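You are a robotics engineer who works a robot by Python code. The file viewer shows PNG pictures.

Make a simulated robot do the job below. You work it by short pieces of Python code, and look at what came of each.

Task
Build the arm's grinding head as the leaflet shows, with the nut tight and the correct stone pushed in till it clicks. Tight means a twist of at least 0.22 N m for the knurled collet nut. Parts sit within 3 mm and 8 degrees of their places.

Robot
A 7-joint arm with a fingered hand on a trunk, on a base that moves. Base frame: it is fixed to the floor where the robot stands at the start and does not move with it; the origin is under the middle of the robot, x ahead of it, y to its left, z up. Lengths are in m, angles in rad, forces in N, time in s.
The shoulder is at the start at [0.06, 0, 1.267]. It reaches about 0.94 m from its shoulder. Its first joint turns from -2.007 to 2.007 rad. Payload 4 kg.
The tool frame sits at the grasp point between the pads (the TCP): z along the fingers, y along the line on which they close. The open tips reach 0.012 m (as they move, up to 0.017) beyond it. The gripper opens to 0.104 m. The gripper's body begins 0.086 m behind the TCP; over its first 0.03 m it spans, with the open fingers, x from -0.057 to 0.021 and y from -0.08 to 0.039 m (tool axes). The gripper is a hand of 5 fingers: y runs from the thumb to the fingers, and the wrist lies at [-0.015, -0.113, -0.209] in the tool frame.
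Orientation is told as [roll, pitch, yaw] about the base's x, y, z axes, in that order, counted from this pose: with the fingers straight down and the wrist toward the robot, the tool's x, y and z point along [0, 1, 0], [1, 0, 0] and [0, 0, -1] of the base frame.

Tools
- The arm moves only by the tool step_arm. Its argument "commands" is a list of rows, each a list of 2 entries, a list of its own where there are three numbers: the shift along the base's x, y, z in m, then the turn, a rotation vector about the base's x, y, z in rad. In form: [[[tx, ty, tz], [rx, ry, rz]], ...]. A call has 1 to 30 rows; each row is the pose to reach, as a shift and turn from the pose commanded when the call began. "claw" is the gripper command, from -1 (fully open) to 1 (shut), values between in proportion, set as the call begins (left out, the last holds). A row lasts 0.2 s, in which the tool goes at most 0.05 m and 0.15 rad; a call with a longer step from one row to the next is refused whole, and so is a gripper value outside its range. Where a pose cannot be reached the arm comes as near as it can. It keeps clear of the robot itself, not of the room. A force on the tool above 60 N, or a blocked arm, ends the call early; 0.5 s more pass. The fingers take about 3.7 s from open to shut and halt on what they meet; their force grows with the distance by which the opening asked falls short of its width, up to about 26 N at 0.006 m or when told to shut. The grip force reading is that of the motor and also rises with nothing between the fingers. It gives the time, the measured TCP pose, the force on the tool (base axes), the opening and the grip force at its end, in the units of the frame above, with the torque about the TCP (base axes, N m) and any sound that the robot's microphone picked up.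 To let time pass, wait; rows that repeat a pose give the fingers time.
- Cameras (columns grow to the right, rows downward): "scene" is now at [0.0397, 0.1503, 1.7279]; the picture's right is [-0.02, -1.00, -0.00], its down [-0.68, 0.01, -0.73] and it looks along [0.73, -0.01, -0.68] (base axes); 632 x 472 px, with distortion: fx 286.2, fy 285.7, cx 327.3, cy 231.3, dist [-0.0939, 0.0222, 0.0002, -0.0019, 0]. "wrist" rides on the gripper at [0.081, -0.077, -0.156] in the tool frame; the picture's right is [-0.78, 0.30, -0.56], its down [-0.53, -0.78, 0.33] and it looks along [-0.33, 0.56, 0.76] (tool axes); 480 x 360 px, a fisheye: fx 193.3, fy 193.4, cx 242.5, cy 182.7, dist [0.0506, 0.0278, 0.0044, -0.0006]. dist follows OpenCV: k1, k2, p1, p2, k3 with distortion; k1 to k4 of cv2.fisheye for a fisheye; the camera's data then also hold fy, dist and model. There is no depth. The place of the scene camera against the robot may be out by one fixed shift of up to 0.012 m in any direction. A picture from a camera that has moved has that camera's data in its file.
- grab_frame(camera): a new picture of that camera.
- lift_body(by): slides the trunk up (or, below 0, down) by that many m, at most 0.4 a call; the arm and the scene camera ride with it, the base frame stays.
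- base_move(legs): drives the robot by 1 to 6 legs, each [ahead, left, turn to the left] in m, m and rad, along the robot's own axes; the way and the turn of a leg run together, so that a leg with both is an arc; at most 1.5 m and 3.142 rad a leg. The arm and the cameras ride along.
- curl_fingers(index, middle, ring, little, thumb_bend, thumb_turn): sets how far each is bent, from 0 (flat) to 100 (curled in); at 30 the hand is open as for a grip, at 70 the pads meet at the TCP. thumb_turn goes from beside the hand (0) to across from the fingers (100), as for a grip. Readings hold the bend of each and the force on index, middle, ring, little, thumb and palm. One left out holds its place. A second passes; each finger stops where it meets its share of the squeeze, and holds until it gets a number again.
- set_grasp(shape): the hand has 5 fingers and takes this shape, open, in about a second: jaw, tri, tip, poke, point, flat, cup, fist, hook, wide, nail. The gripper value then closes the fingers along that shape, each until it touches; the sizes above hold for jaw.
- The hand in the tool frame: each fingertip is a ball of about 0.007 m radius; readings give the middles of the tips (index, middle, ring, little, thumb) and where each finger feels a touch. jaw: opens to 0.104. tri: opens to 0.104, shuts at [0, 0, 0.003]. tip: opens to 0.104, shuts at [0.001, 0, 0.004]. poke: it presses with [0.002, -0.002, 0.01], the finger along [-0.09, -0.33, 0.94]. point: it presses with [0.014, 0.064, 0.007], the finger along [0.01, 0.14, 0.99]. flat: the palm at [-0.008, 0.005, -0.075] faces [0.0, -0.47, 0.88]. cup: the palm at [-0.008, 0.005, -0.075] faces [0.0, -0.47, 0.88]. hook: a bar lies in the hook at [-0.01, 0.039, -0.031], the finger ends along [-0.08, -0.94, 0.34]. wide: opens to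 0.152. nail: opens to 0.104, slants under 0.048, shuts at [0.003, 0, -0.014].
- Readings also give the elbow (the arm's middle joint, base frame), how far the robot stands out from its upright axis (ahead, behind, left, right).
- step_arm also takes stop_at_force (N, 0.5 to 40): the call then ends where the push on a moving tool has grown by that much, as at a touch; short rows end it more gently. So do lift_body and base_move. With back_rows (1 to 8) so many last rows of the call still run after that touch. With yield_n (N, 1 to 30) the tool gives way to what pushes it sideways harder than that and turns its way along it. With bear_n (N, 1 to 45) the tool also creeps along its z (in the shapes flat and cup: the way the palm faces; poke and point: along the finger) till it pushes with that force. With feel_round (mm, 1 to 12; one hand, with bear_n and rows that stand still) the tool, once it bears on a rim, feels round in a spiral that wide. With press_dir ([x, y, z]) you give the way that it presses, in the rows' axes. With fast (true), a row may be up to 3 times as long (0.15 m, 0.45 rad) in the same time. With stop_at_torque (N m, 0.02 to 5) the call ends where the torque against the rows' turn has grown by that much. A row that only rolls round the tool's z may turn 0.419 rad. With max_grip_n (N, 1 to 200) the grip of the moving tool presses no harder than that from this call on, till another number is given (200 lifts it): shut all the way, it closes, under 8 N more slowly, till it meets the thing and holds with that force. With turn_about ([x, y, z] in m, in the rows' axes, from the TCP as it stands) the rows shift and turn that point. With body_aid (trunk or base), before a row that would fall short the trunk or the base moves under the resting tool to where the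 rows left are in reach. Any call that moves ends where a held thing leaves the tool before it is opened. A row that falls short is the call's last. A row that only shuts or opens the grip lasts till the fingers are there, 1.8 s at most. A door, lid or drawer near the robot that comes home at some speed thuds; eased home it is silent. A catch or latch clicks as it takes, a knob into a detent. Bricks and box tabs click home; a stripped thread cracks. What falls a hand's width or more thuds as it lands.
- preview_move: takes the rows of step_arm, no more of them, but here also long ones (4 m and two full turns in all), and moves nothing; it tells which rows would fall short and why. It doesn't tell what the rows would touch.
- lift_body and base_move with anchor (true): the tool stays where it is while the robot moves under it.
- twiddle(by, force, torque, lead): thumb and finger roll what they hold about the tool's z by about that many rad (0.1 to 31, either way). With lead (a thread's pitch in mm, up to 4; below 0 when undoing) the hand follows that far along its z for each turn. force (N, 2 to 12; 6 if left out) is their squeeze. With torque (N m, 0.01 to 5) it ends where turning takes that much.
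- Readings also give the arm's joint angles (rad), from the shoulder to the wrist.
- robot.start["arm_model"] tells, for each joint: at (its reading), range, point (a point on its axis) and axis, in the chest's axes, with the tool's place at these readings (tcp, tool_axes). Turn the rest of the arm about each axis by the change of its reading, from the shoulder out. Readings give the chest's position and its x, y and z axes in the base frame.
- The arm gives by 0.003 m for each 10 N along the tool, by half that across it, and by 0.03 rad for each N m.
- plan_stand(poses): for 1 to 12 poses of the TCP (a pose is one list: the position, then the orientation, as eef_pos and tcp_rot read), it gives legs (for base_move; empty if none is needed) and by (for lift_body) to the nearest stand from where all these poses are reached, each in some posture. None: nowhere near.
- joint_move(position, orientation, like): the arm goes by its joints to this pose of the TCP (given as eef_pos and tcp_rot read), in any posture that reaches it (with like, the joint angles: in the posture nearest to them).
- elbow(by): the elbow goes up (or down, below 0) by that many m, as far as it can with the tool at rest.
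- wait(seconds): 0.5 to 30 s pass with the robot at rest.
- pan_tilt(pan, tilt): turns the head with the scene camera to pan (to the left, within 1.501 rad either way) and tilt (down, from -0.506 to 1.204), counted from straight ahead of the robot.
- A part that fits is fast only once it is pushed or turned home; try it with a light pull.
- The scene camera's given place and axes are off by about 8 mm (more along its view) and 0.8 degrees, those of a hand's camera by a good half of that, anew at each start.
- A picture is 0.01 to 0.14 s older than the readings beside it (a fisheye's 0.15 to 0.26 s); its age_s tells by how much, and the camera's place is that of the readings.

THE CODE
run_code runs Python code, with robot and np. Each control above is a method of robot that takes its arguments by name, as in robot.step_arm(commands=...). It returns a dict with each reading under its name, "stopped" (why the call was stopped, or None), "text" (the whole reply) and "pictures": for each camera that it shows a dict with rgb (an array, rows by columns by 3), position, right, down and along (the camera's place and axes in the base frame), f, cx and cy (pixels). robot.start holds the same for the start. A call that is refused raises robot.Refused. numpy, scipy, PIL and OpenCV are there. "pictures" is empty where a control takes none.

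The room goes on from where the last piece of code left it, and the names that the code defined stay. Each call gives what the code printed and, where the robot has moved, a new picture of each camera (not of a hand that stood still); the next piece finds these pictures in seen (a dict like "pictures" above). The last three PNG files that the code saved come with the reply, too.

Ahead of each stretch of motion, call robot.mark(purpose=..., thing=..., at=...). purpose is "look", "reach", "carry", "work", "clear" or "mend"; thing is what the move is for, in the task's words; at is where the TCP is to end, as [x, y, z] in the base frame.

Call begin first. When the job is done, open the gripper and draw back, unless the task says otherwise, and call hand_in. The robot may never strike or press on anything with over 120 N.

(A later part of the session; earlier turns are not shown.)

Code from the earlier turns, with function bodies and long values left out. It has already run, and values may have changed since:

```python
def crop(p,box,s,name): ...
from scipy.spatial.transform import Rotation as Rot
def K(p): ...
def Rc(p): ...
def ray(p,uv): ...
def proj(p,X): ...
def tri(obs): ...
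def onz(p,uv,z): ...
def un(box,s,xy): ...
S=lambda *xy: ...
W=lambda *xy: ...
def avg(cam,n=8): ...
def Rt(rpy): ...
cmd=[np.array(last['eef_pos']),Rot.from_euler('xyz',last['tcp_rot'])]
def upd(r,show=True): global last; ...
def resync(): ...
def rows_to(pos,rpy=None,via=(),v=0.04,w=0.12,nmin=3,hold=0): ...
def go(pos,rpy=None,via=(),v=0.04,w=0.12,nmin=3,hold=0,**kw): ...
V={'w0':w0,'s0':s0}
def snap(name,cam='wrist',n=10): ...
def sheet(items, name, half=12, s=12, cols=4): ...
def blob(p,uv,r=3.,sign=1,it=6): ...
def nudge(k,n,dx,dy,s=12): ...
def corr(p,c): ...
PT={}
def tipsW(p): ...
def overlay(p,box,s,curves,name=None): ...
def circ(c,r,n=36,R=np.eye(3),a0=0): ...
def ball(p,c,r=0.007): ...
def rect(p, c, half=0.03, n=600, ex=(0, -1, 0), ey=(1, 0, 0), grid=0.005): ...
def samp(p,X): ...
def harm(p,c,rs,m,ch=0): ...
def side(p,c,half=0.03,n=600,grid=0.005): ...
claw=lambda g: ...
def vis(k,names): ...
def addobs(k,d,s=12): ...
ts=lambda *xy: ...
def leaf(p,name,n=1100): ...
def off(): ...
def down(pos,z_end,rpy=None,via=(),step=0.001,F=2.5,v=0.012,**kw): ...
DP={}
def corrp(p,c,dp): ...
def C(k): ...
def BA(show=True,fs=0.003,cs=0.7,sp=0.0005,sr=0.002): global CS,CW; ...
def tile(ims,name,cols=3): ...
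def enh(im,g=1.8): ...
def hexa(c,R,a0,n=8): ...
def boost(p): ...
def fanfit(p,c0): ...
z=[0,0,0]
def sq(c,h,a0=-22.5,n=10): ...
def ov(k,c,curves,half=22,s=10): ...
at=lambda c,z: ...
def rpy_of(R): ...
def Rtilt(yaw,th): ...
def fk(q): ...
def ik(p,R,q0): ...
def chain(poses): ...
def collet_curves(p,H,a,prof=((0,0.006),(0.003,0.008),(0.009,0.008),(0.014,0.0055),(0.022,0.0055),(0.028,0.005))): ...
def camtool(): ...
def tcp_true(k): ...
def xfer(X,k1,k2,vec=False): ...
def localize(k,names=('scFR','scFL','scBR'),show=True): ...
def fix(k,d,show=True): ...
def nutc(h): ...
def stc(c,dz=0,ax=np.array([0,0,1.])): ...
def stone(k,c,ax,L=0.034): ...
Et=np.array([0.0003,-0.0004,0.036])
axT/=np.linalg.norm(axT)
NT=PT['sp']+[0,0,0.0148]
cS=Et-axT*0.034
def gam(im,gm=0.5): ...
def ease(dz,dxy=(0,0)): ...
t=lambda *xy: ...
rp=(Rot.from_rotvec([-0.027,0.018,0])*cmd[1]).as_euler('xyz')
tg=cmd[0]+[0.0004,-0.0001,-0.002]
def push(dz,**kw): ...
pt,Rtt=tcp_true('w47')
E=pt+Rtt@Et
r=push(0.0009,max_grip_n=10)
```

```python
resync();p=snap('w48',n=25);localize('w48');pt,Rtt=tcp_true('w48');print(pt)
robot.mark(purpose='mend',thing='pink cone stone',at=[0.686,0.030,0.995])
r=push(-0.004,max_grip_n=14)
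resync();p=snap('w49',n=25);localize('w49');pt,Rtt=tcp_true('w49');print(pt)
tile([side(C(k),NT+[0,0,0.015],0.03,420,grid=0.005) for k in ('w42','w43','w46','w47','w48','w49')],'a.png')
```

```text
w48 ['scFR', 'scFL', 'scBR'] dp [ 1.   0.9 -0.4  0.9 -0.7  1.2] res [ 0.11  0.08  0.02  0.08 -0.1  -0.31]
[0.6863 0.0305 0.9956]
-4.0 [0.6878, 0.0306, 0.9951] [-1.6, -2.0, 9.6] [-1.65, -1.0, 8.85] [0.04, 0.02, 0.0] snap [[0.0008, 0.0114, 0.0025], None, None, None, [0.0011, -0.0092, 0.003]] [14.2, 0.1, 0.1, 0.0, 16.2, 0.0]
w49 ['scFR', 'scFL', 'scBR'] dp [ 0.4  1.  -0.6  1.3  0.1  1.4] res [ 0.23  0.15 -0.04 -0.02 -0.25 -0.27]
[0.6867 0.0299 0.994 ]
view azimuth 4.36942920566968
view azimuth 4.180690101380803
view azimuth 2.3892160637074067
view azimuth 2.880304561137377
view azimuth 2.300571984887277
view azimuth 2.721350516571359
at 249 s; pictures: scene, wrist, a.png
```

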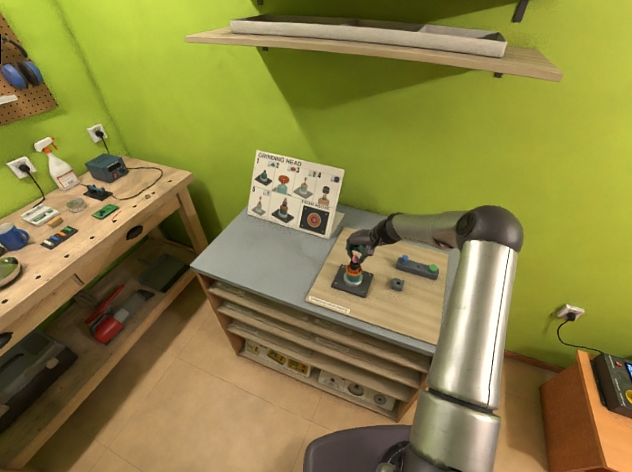

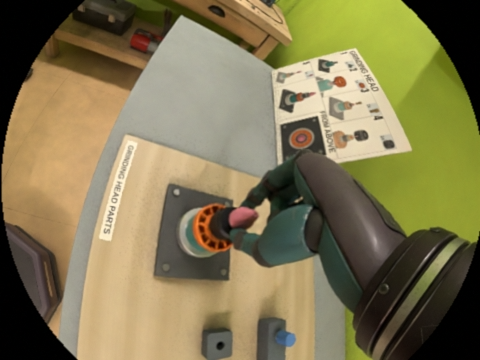

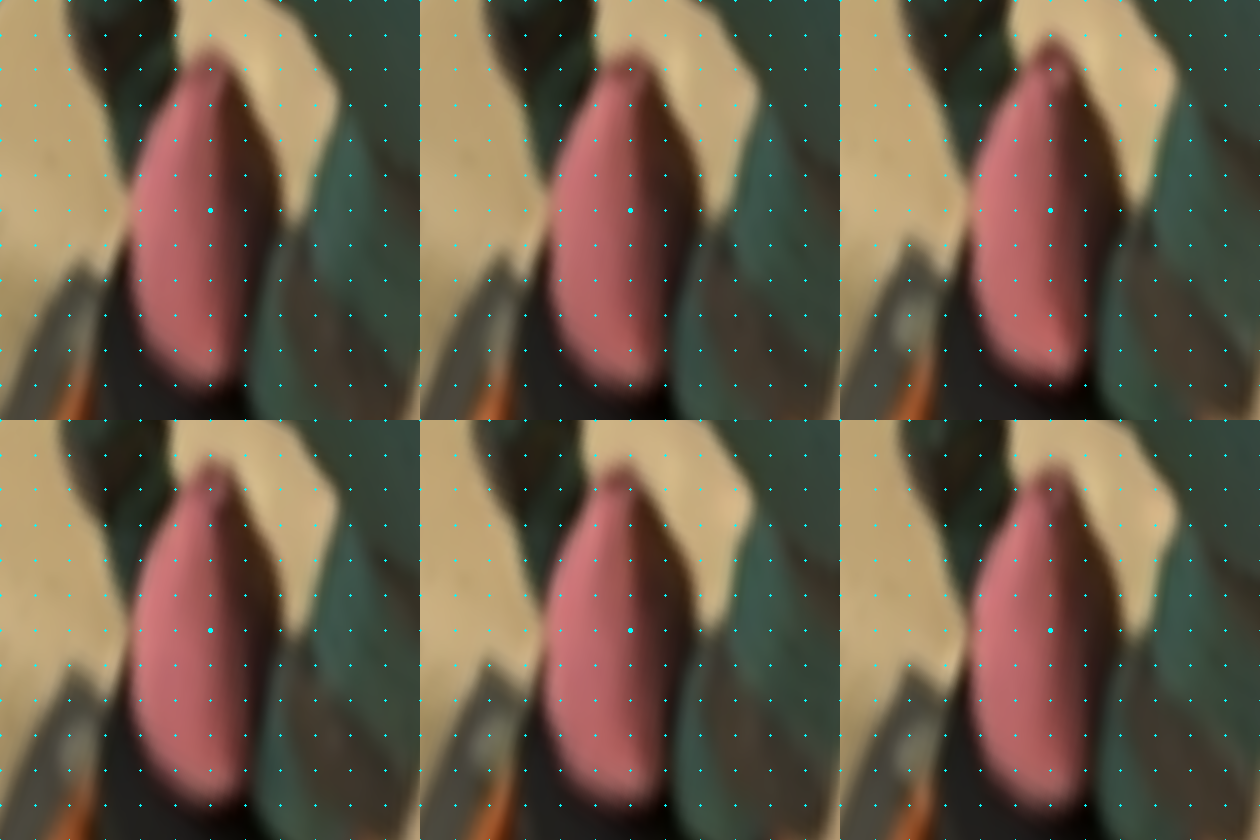

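```python
robot.mark(purpose='clear',thing='pink cone stone',at=[0.686,0.030,0.996])
rows=[[[-0.0002,0,h],z] for h in (0.001,0.0025,0.004,0.005,0.005,0.005,0.005)]
r=upd(robot.step_arm(commands=rows,claw=claw(0.046)));resync();print(r['text'])
p=snap('w50',n=25);localize('w50');pt,Rtt=tcp_true('w50');print(pt)
tile([side(C(k),NT+[0,0,0.015],0.03,420,grid=0.005) for k in ('w48','w49','w50')],'a.png')
```

```text
{'stopped': None, 'clock': 251.0, 'eef_pos': [0.6865, 0.0309, 0.9965], 'tcp_rot': [0.002, -0.011, 0.853], 'wrist_force': [-0.2, 0.1, -0.1], 'wrist_torque': [-0.01, 0.0, 0.01], 'finger_gap': 0.0461, 'grasp_force': 0.0, 'finger forces': [0.0, 0.0, 0.1, 0.0, 0.0, 0.0]}
clock: 251.0
eef_pos: [0.6865, 0.0309, 0.9965]
tcp_rot: [0.002, -0.011, 0.853]
wrist_force: [-0.2, 0.1, -0.1]
mean force: [0.01, 0.2, -0.02]
wrist_torque: [-0.01, 0.0, 0.01]
finger_gap: 0.0461
grasp_force: 0.0
shape: tip
bend: [52.0, 93.0, 96.0, 96.0, 52.0, 100.0]
finger forces: [0.0, 0.0, 0.1, 0.0, 0.0, 0.0]
fingertips: [[0.0003, 0.0302, 0.0041], [-0.0094, -0.0041, -0.047], [-0.025, -0.0072, -0.0567], [-0.0364, -0.0079, -0.0623], [-0.0004, -0.031, 0.0029]]
joint angles: [0.382, 1.108, 0.454, 1.257, 0.351, 0.518, -1.367]
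elbow: [0.3496, -0.1171, 1.4247]
joints allow a turn about the tool's z of: [3.142, -1.222]
trunk travel left (down, up): [-0.849, 0.141]
robot x, y, heading: [-0.0008, -0.0005, -0.003]
stands out: [0.747, 0.276, 0.276, 0.276]
chest position: [0.0034, 0.0009, 1.2687]
chest axes: [[1.0, 0.0, -0.0021], [0.0, 1.0, -0.0002], [0.0021, 0.0002, 1.0]]
head pan, tilt: [-0.016, 0.752]
w50 ['scFR', 'scFL', 'scBR'] dp [ 0.4 -0.  -0.2  0.5  0.1  1.3] res [ 0.24  0.26  0.   -0.1  -0.25 -0.2 ]
[0.6859 0.0309 0.996 ]
view azimuth 2.300571984887277
view azimuth 2.721350516571359
view azimuth 2.0086697981441266
at 251 s; pictures: scene, wrist, a.png
```

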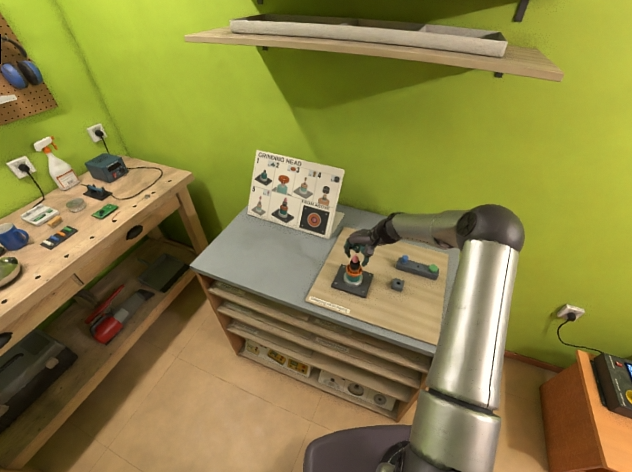

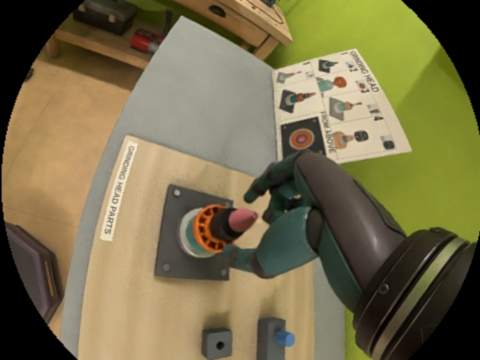

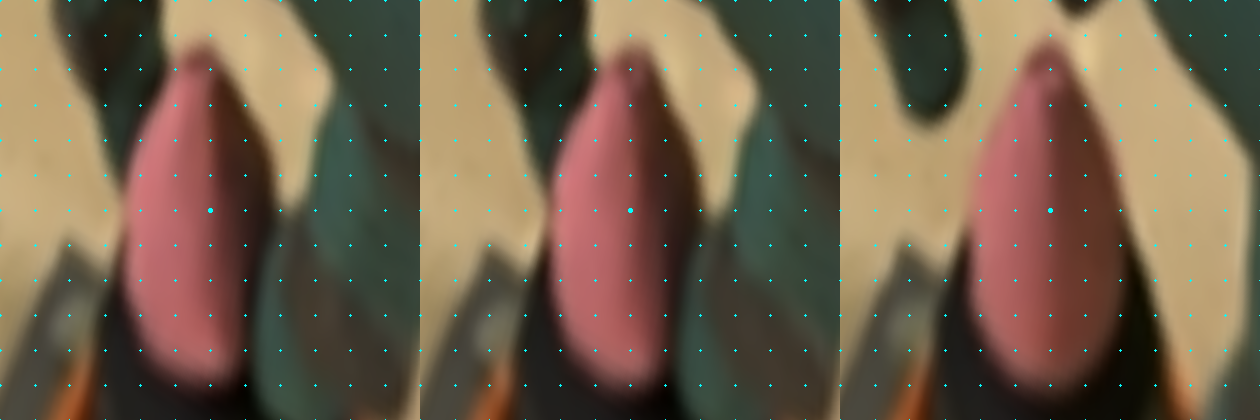

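```python
tg=np.array([0.60,-0.15,1.07])
robot.mark(purpose='clear',thing='grinding head',at=tg.tolist())
r=go(tg,[0,0,0.8],via=[cmd[0]+[0,0,0.05],cmd[0]+[0,-0.005,0.09]],v=0.028,hold=3,claw=-1);print(r['text'])
p=snap('w51',n=25);localize('w51')
crop(p,(0,0,480,360),3,'b.png')
side(C('w51'),PT['sp']+[0,0,-0.005],0.07,900,grid=0.01).save('a.png')
s=snap('s51','scene',4)
tile([overlay(V[k],(240,140,465,350),3,[]) for k in ('s0','s51')],'c.png')
```

```text
{'stopped': None, 'clock': 255.3, 'eef_pos': [0.5987, -0.1523, 1.0697], 'tcp_rot': [0.007, 0.001, 0.798], 'wrist_force': [0.4, 0.1, 0.9], 'wrist_torque': [-0.02, 0.0, 0.0], 'finger_gap': 0.0971, 'grasp_force': 0.0, 'finger forces': [0.1, 0.0, 0.1, 0.1, 0.1, 0.0]}
clock: 255.3
eef_pos: [0.5987, -0.1523, 1.0697]
tcp_rot: [0.007, 0.001, 0.798]
wrist_force: [0.4, 0.1, 0.9]
mean force: [0.16, 0.07, 0.05]
wrist_torque: [-0.02, 0.0, 0.0]
finger_gap: 0.0971
grasp_force: 0.0
shape: tip
bend: [31.0, 93.0, 95.0, 96.0, 30.0, 97.0]
finger forces: [0.1, 0.0, 0.1, 0.1, 0.1, 0.0]
fingertips: [[0.0005, 0.0576, 0.0023], [-0.0094, -0.0041, -0.047], [-0.025, -0.0076, -0.0552], [-0.0364, -0.0079, -0.0623], [0.0006, -0.059, 0.0024]]
joint angles: [0.784, 0.892, 0.473, 1.426, 0.387, 0.738, -1.571]
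elbow: [0.2539, -0.1922, 1.4887]
joints allow a turn about the tool's z of: [4.189, -2.094]
trunk travel left (down, up): [-0.849, 0.141]
robot x, y, heading: [-0.0008, -0.0005, -0.003]
stands out: [0.66, 0.276, 0.276, 0.311]
chest position: [0.002, 0.0003, 1.2691]
chest axes: [[1.0, 0.0, -0.0016], [0.0, 1.0, 0.0004], [0.0016, -0.0004, 1.0]]
head pan, tilt: [-0.016, 0.752]
w51 ['scFR', 'scFL', 'scBR'] dp [ 0.1  0.   0.1  1.2 -0.1 -0.6] res [ 0.16  0.18  0.16 -0.24 -0.3   0.02]
view azimuth 42.8391993205383
at 265 s; pictures: scene, wrist, b.png, a.png, c.png
```

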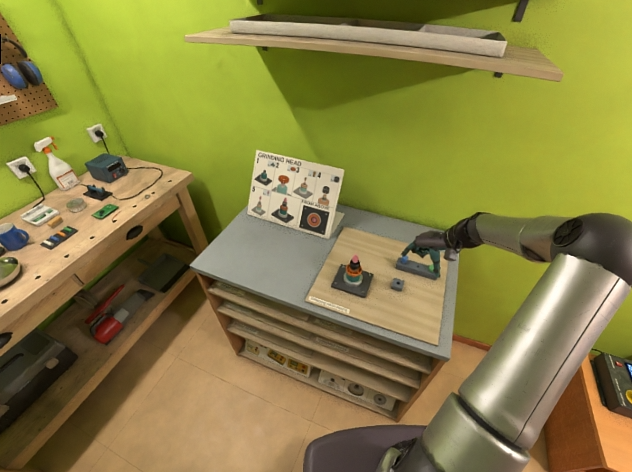

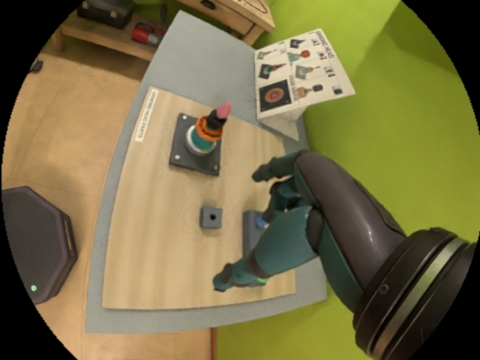

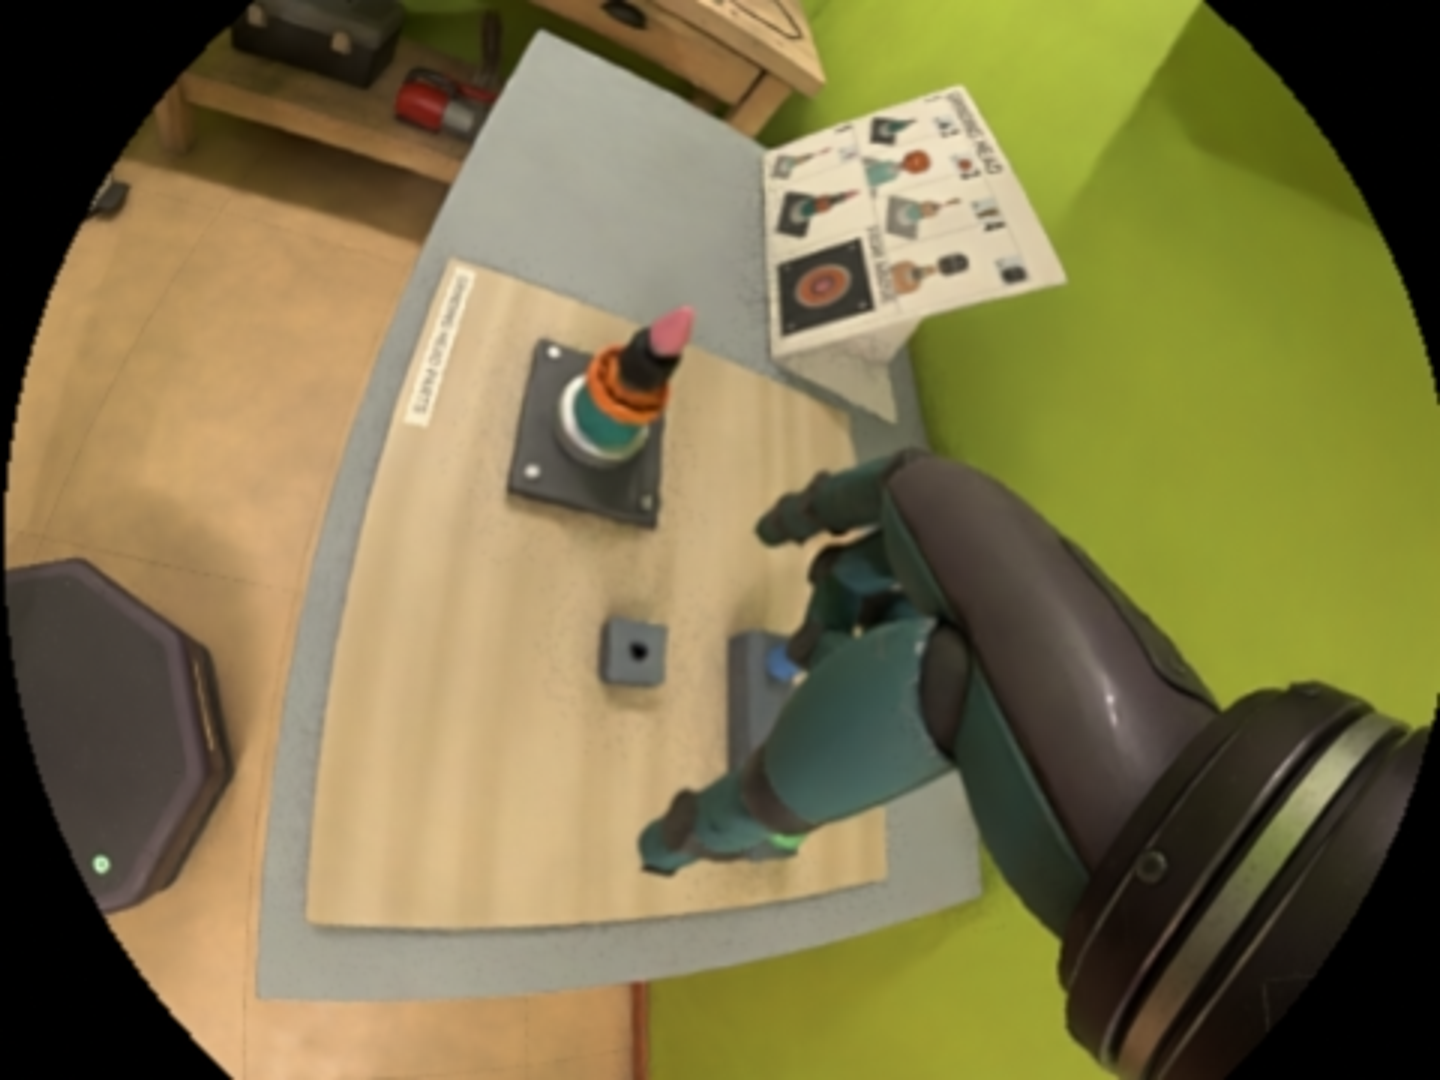

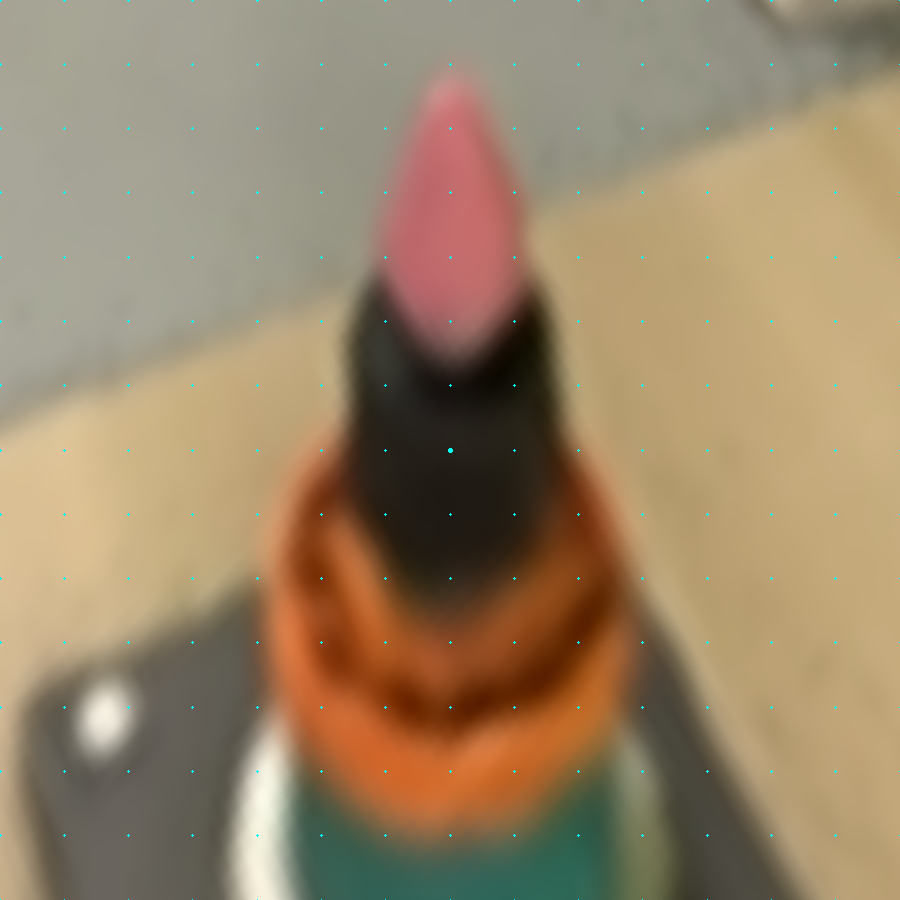

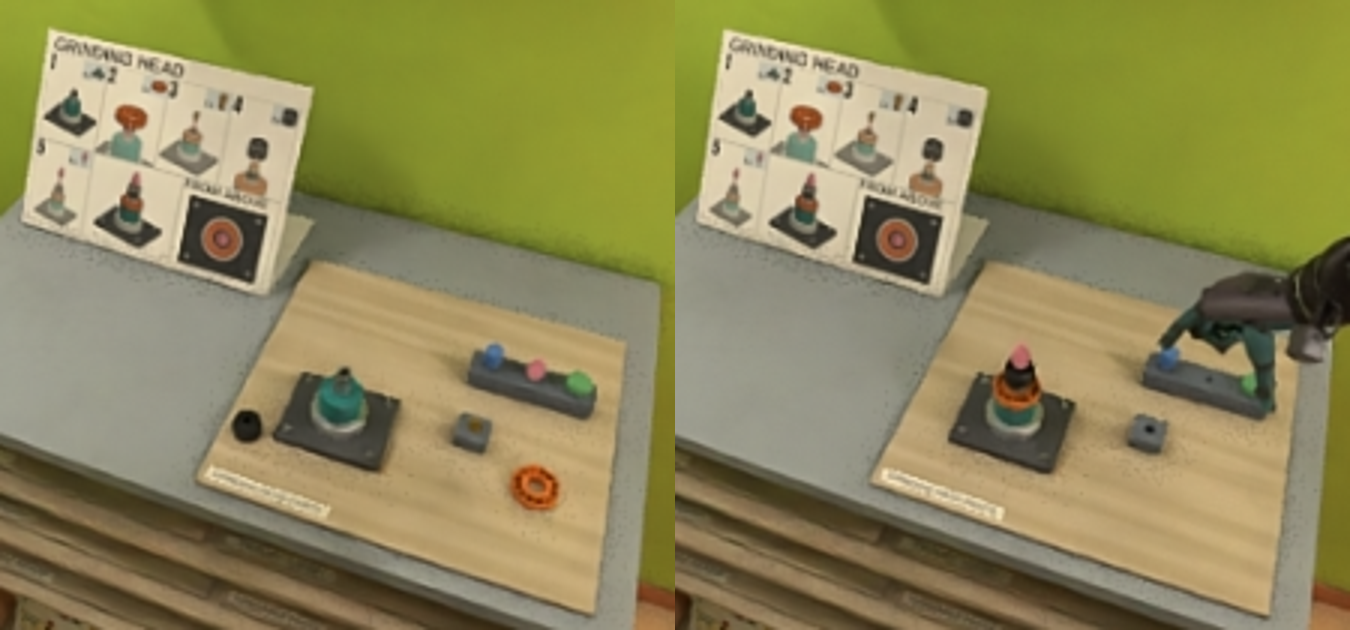

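```python
r=upd(robot.wait(seconds=2));print(r.get('heard'))
p=snap('w52',n=6);DP['w52']=DP['w51']
tile([side(C(k),PT['sp']+[0,0,0.01],0.055,600,grid=0.01) for k in ('w51','w52')],'a.png')
```

```text
{'stopped': None, 'clock': 268.6, 'eef_pos': [0.6002, -0.1524, 1.0685], 'tcp_rot': [0.009, 0.001, 0.798], 'wrist_force': [0.0, 0.4, 0.4], 'wrist_torque': [0.01, 0.0, -0.04], 'finger_gap': 0.0971, 'grasp_force': 0.0, 'finger forces': [0.0, 0.0, 0.1, 0.0, 0.1, 0.0]}
None
view azimuth 42.8391993205383
view azimuth 42.83925873254753
at 271 s; pictures: scene, wrist, a.png
```

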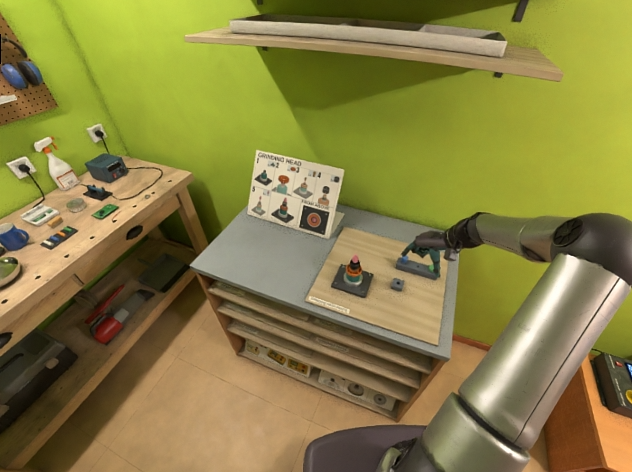

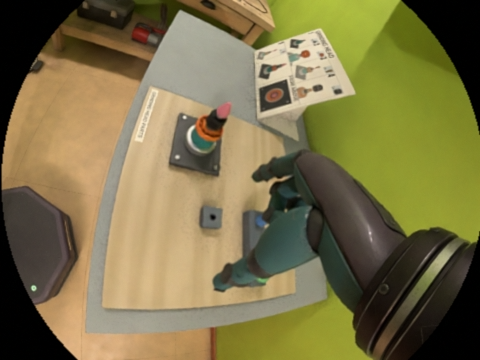

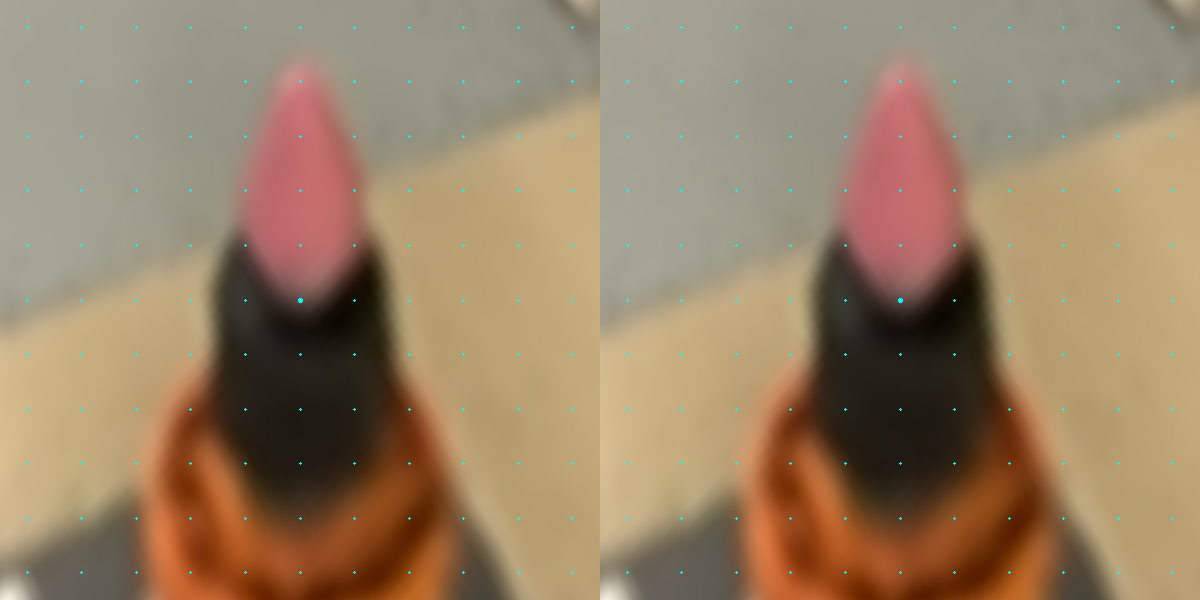

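Request:
hand_in()

```text
Handed in.
```

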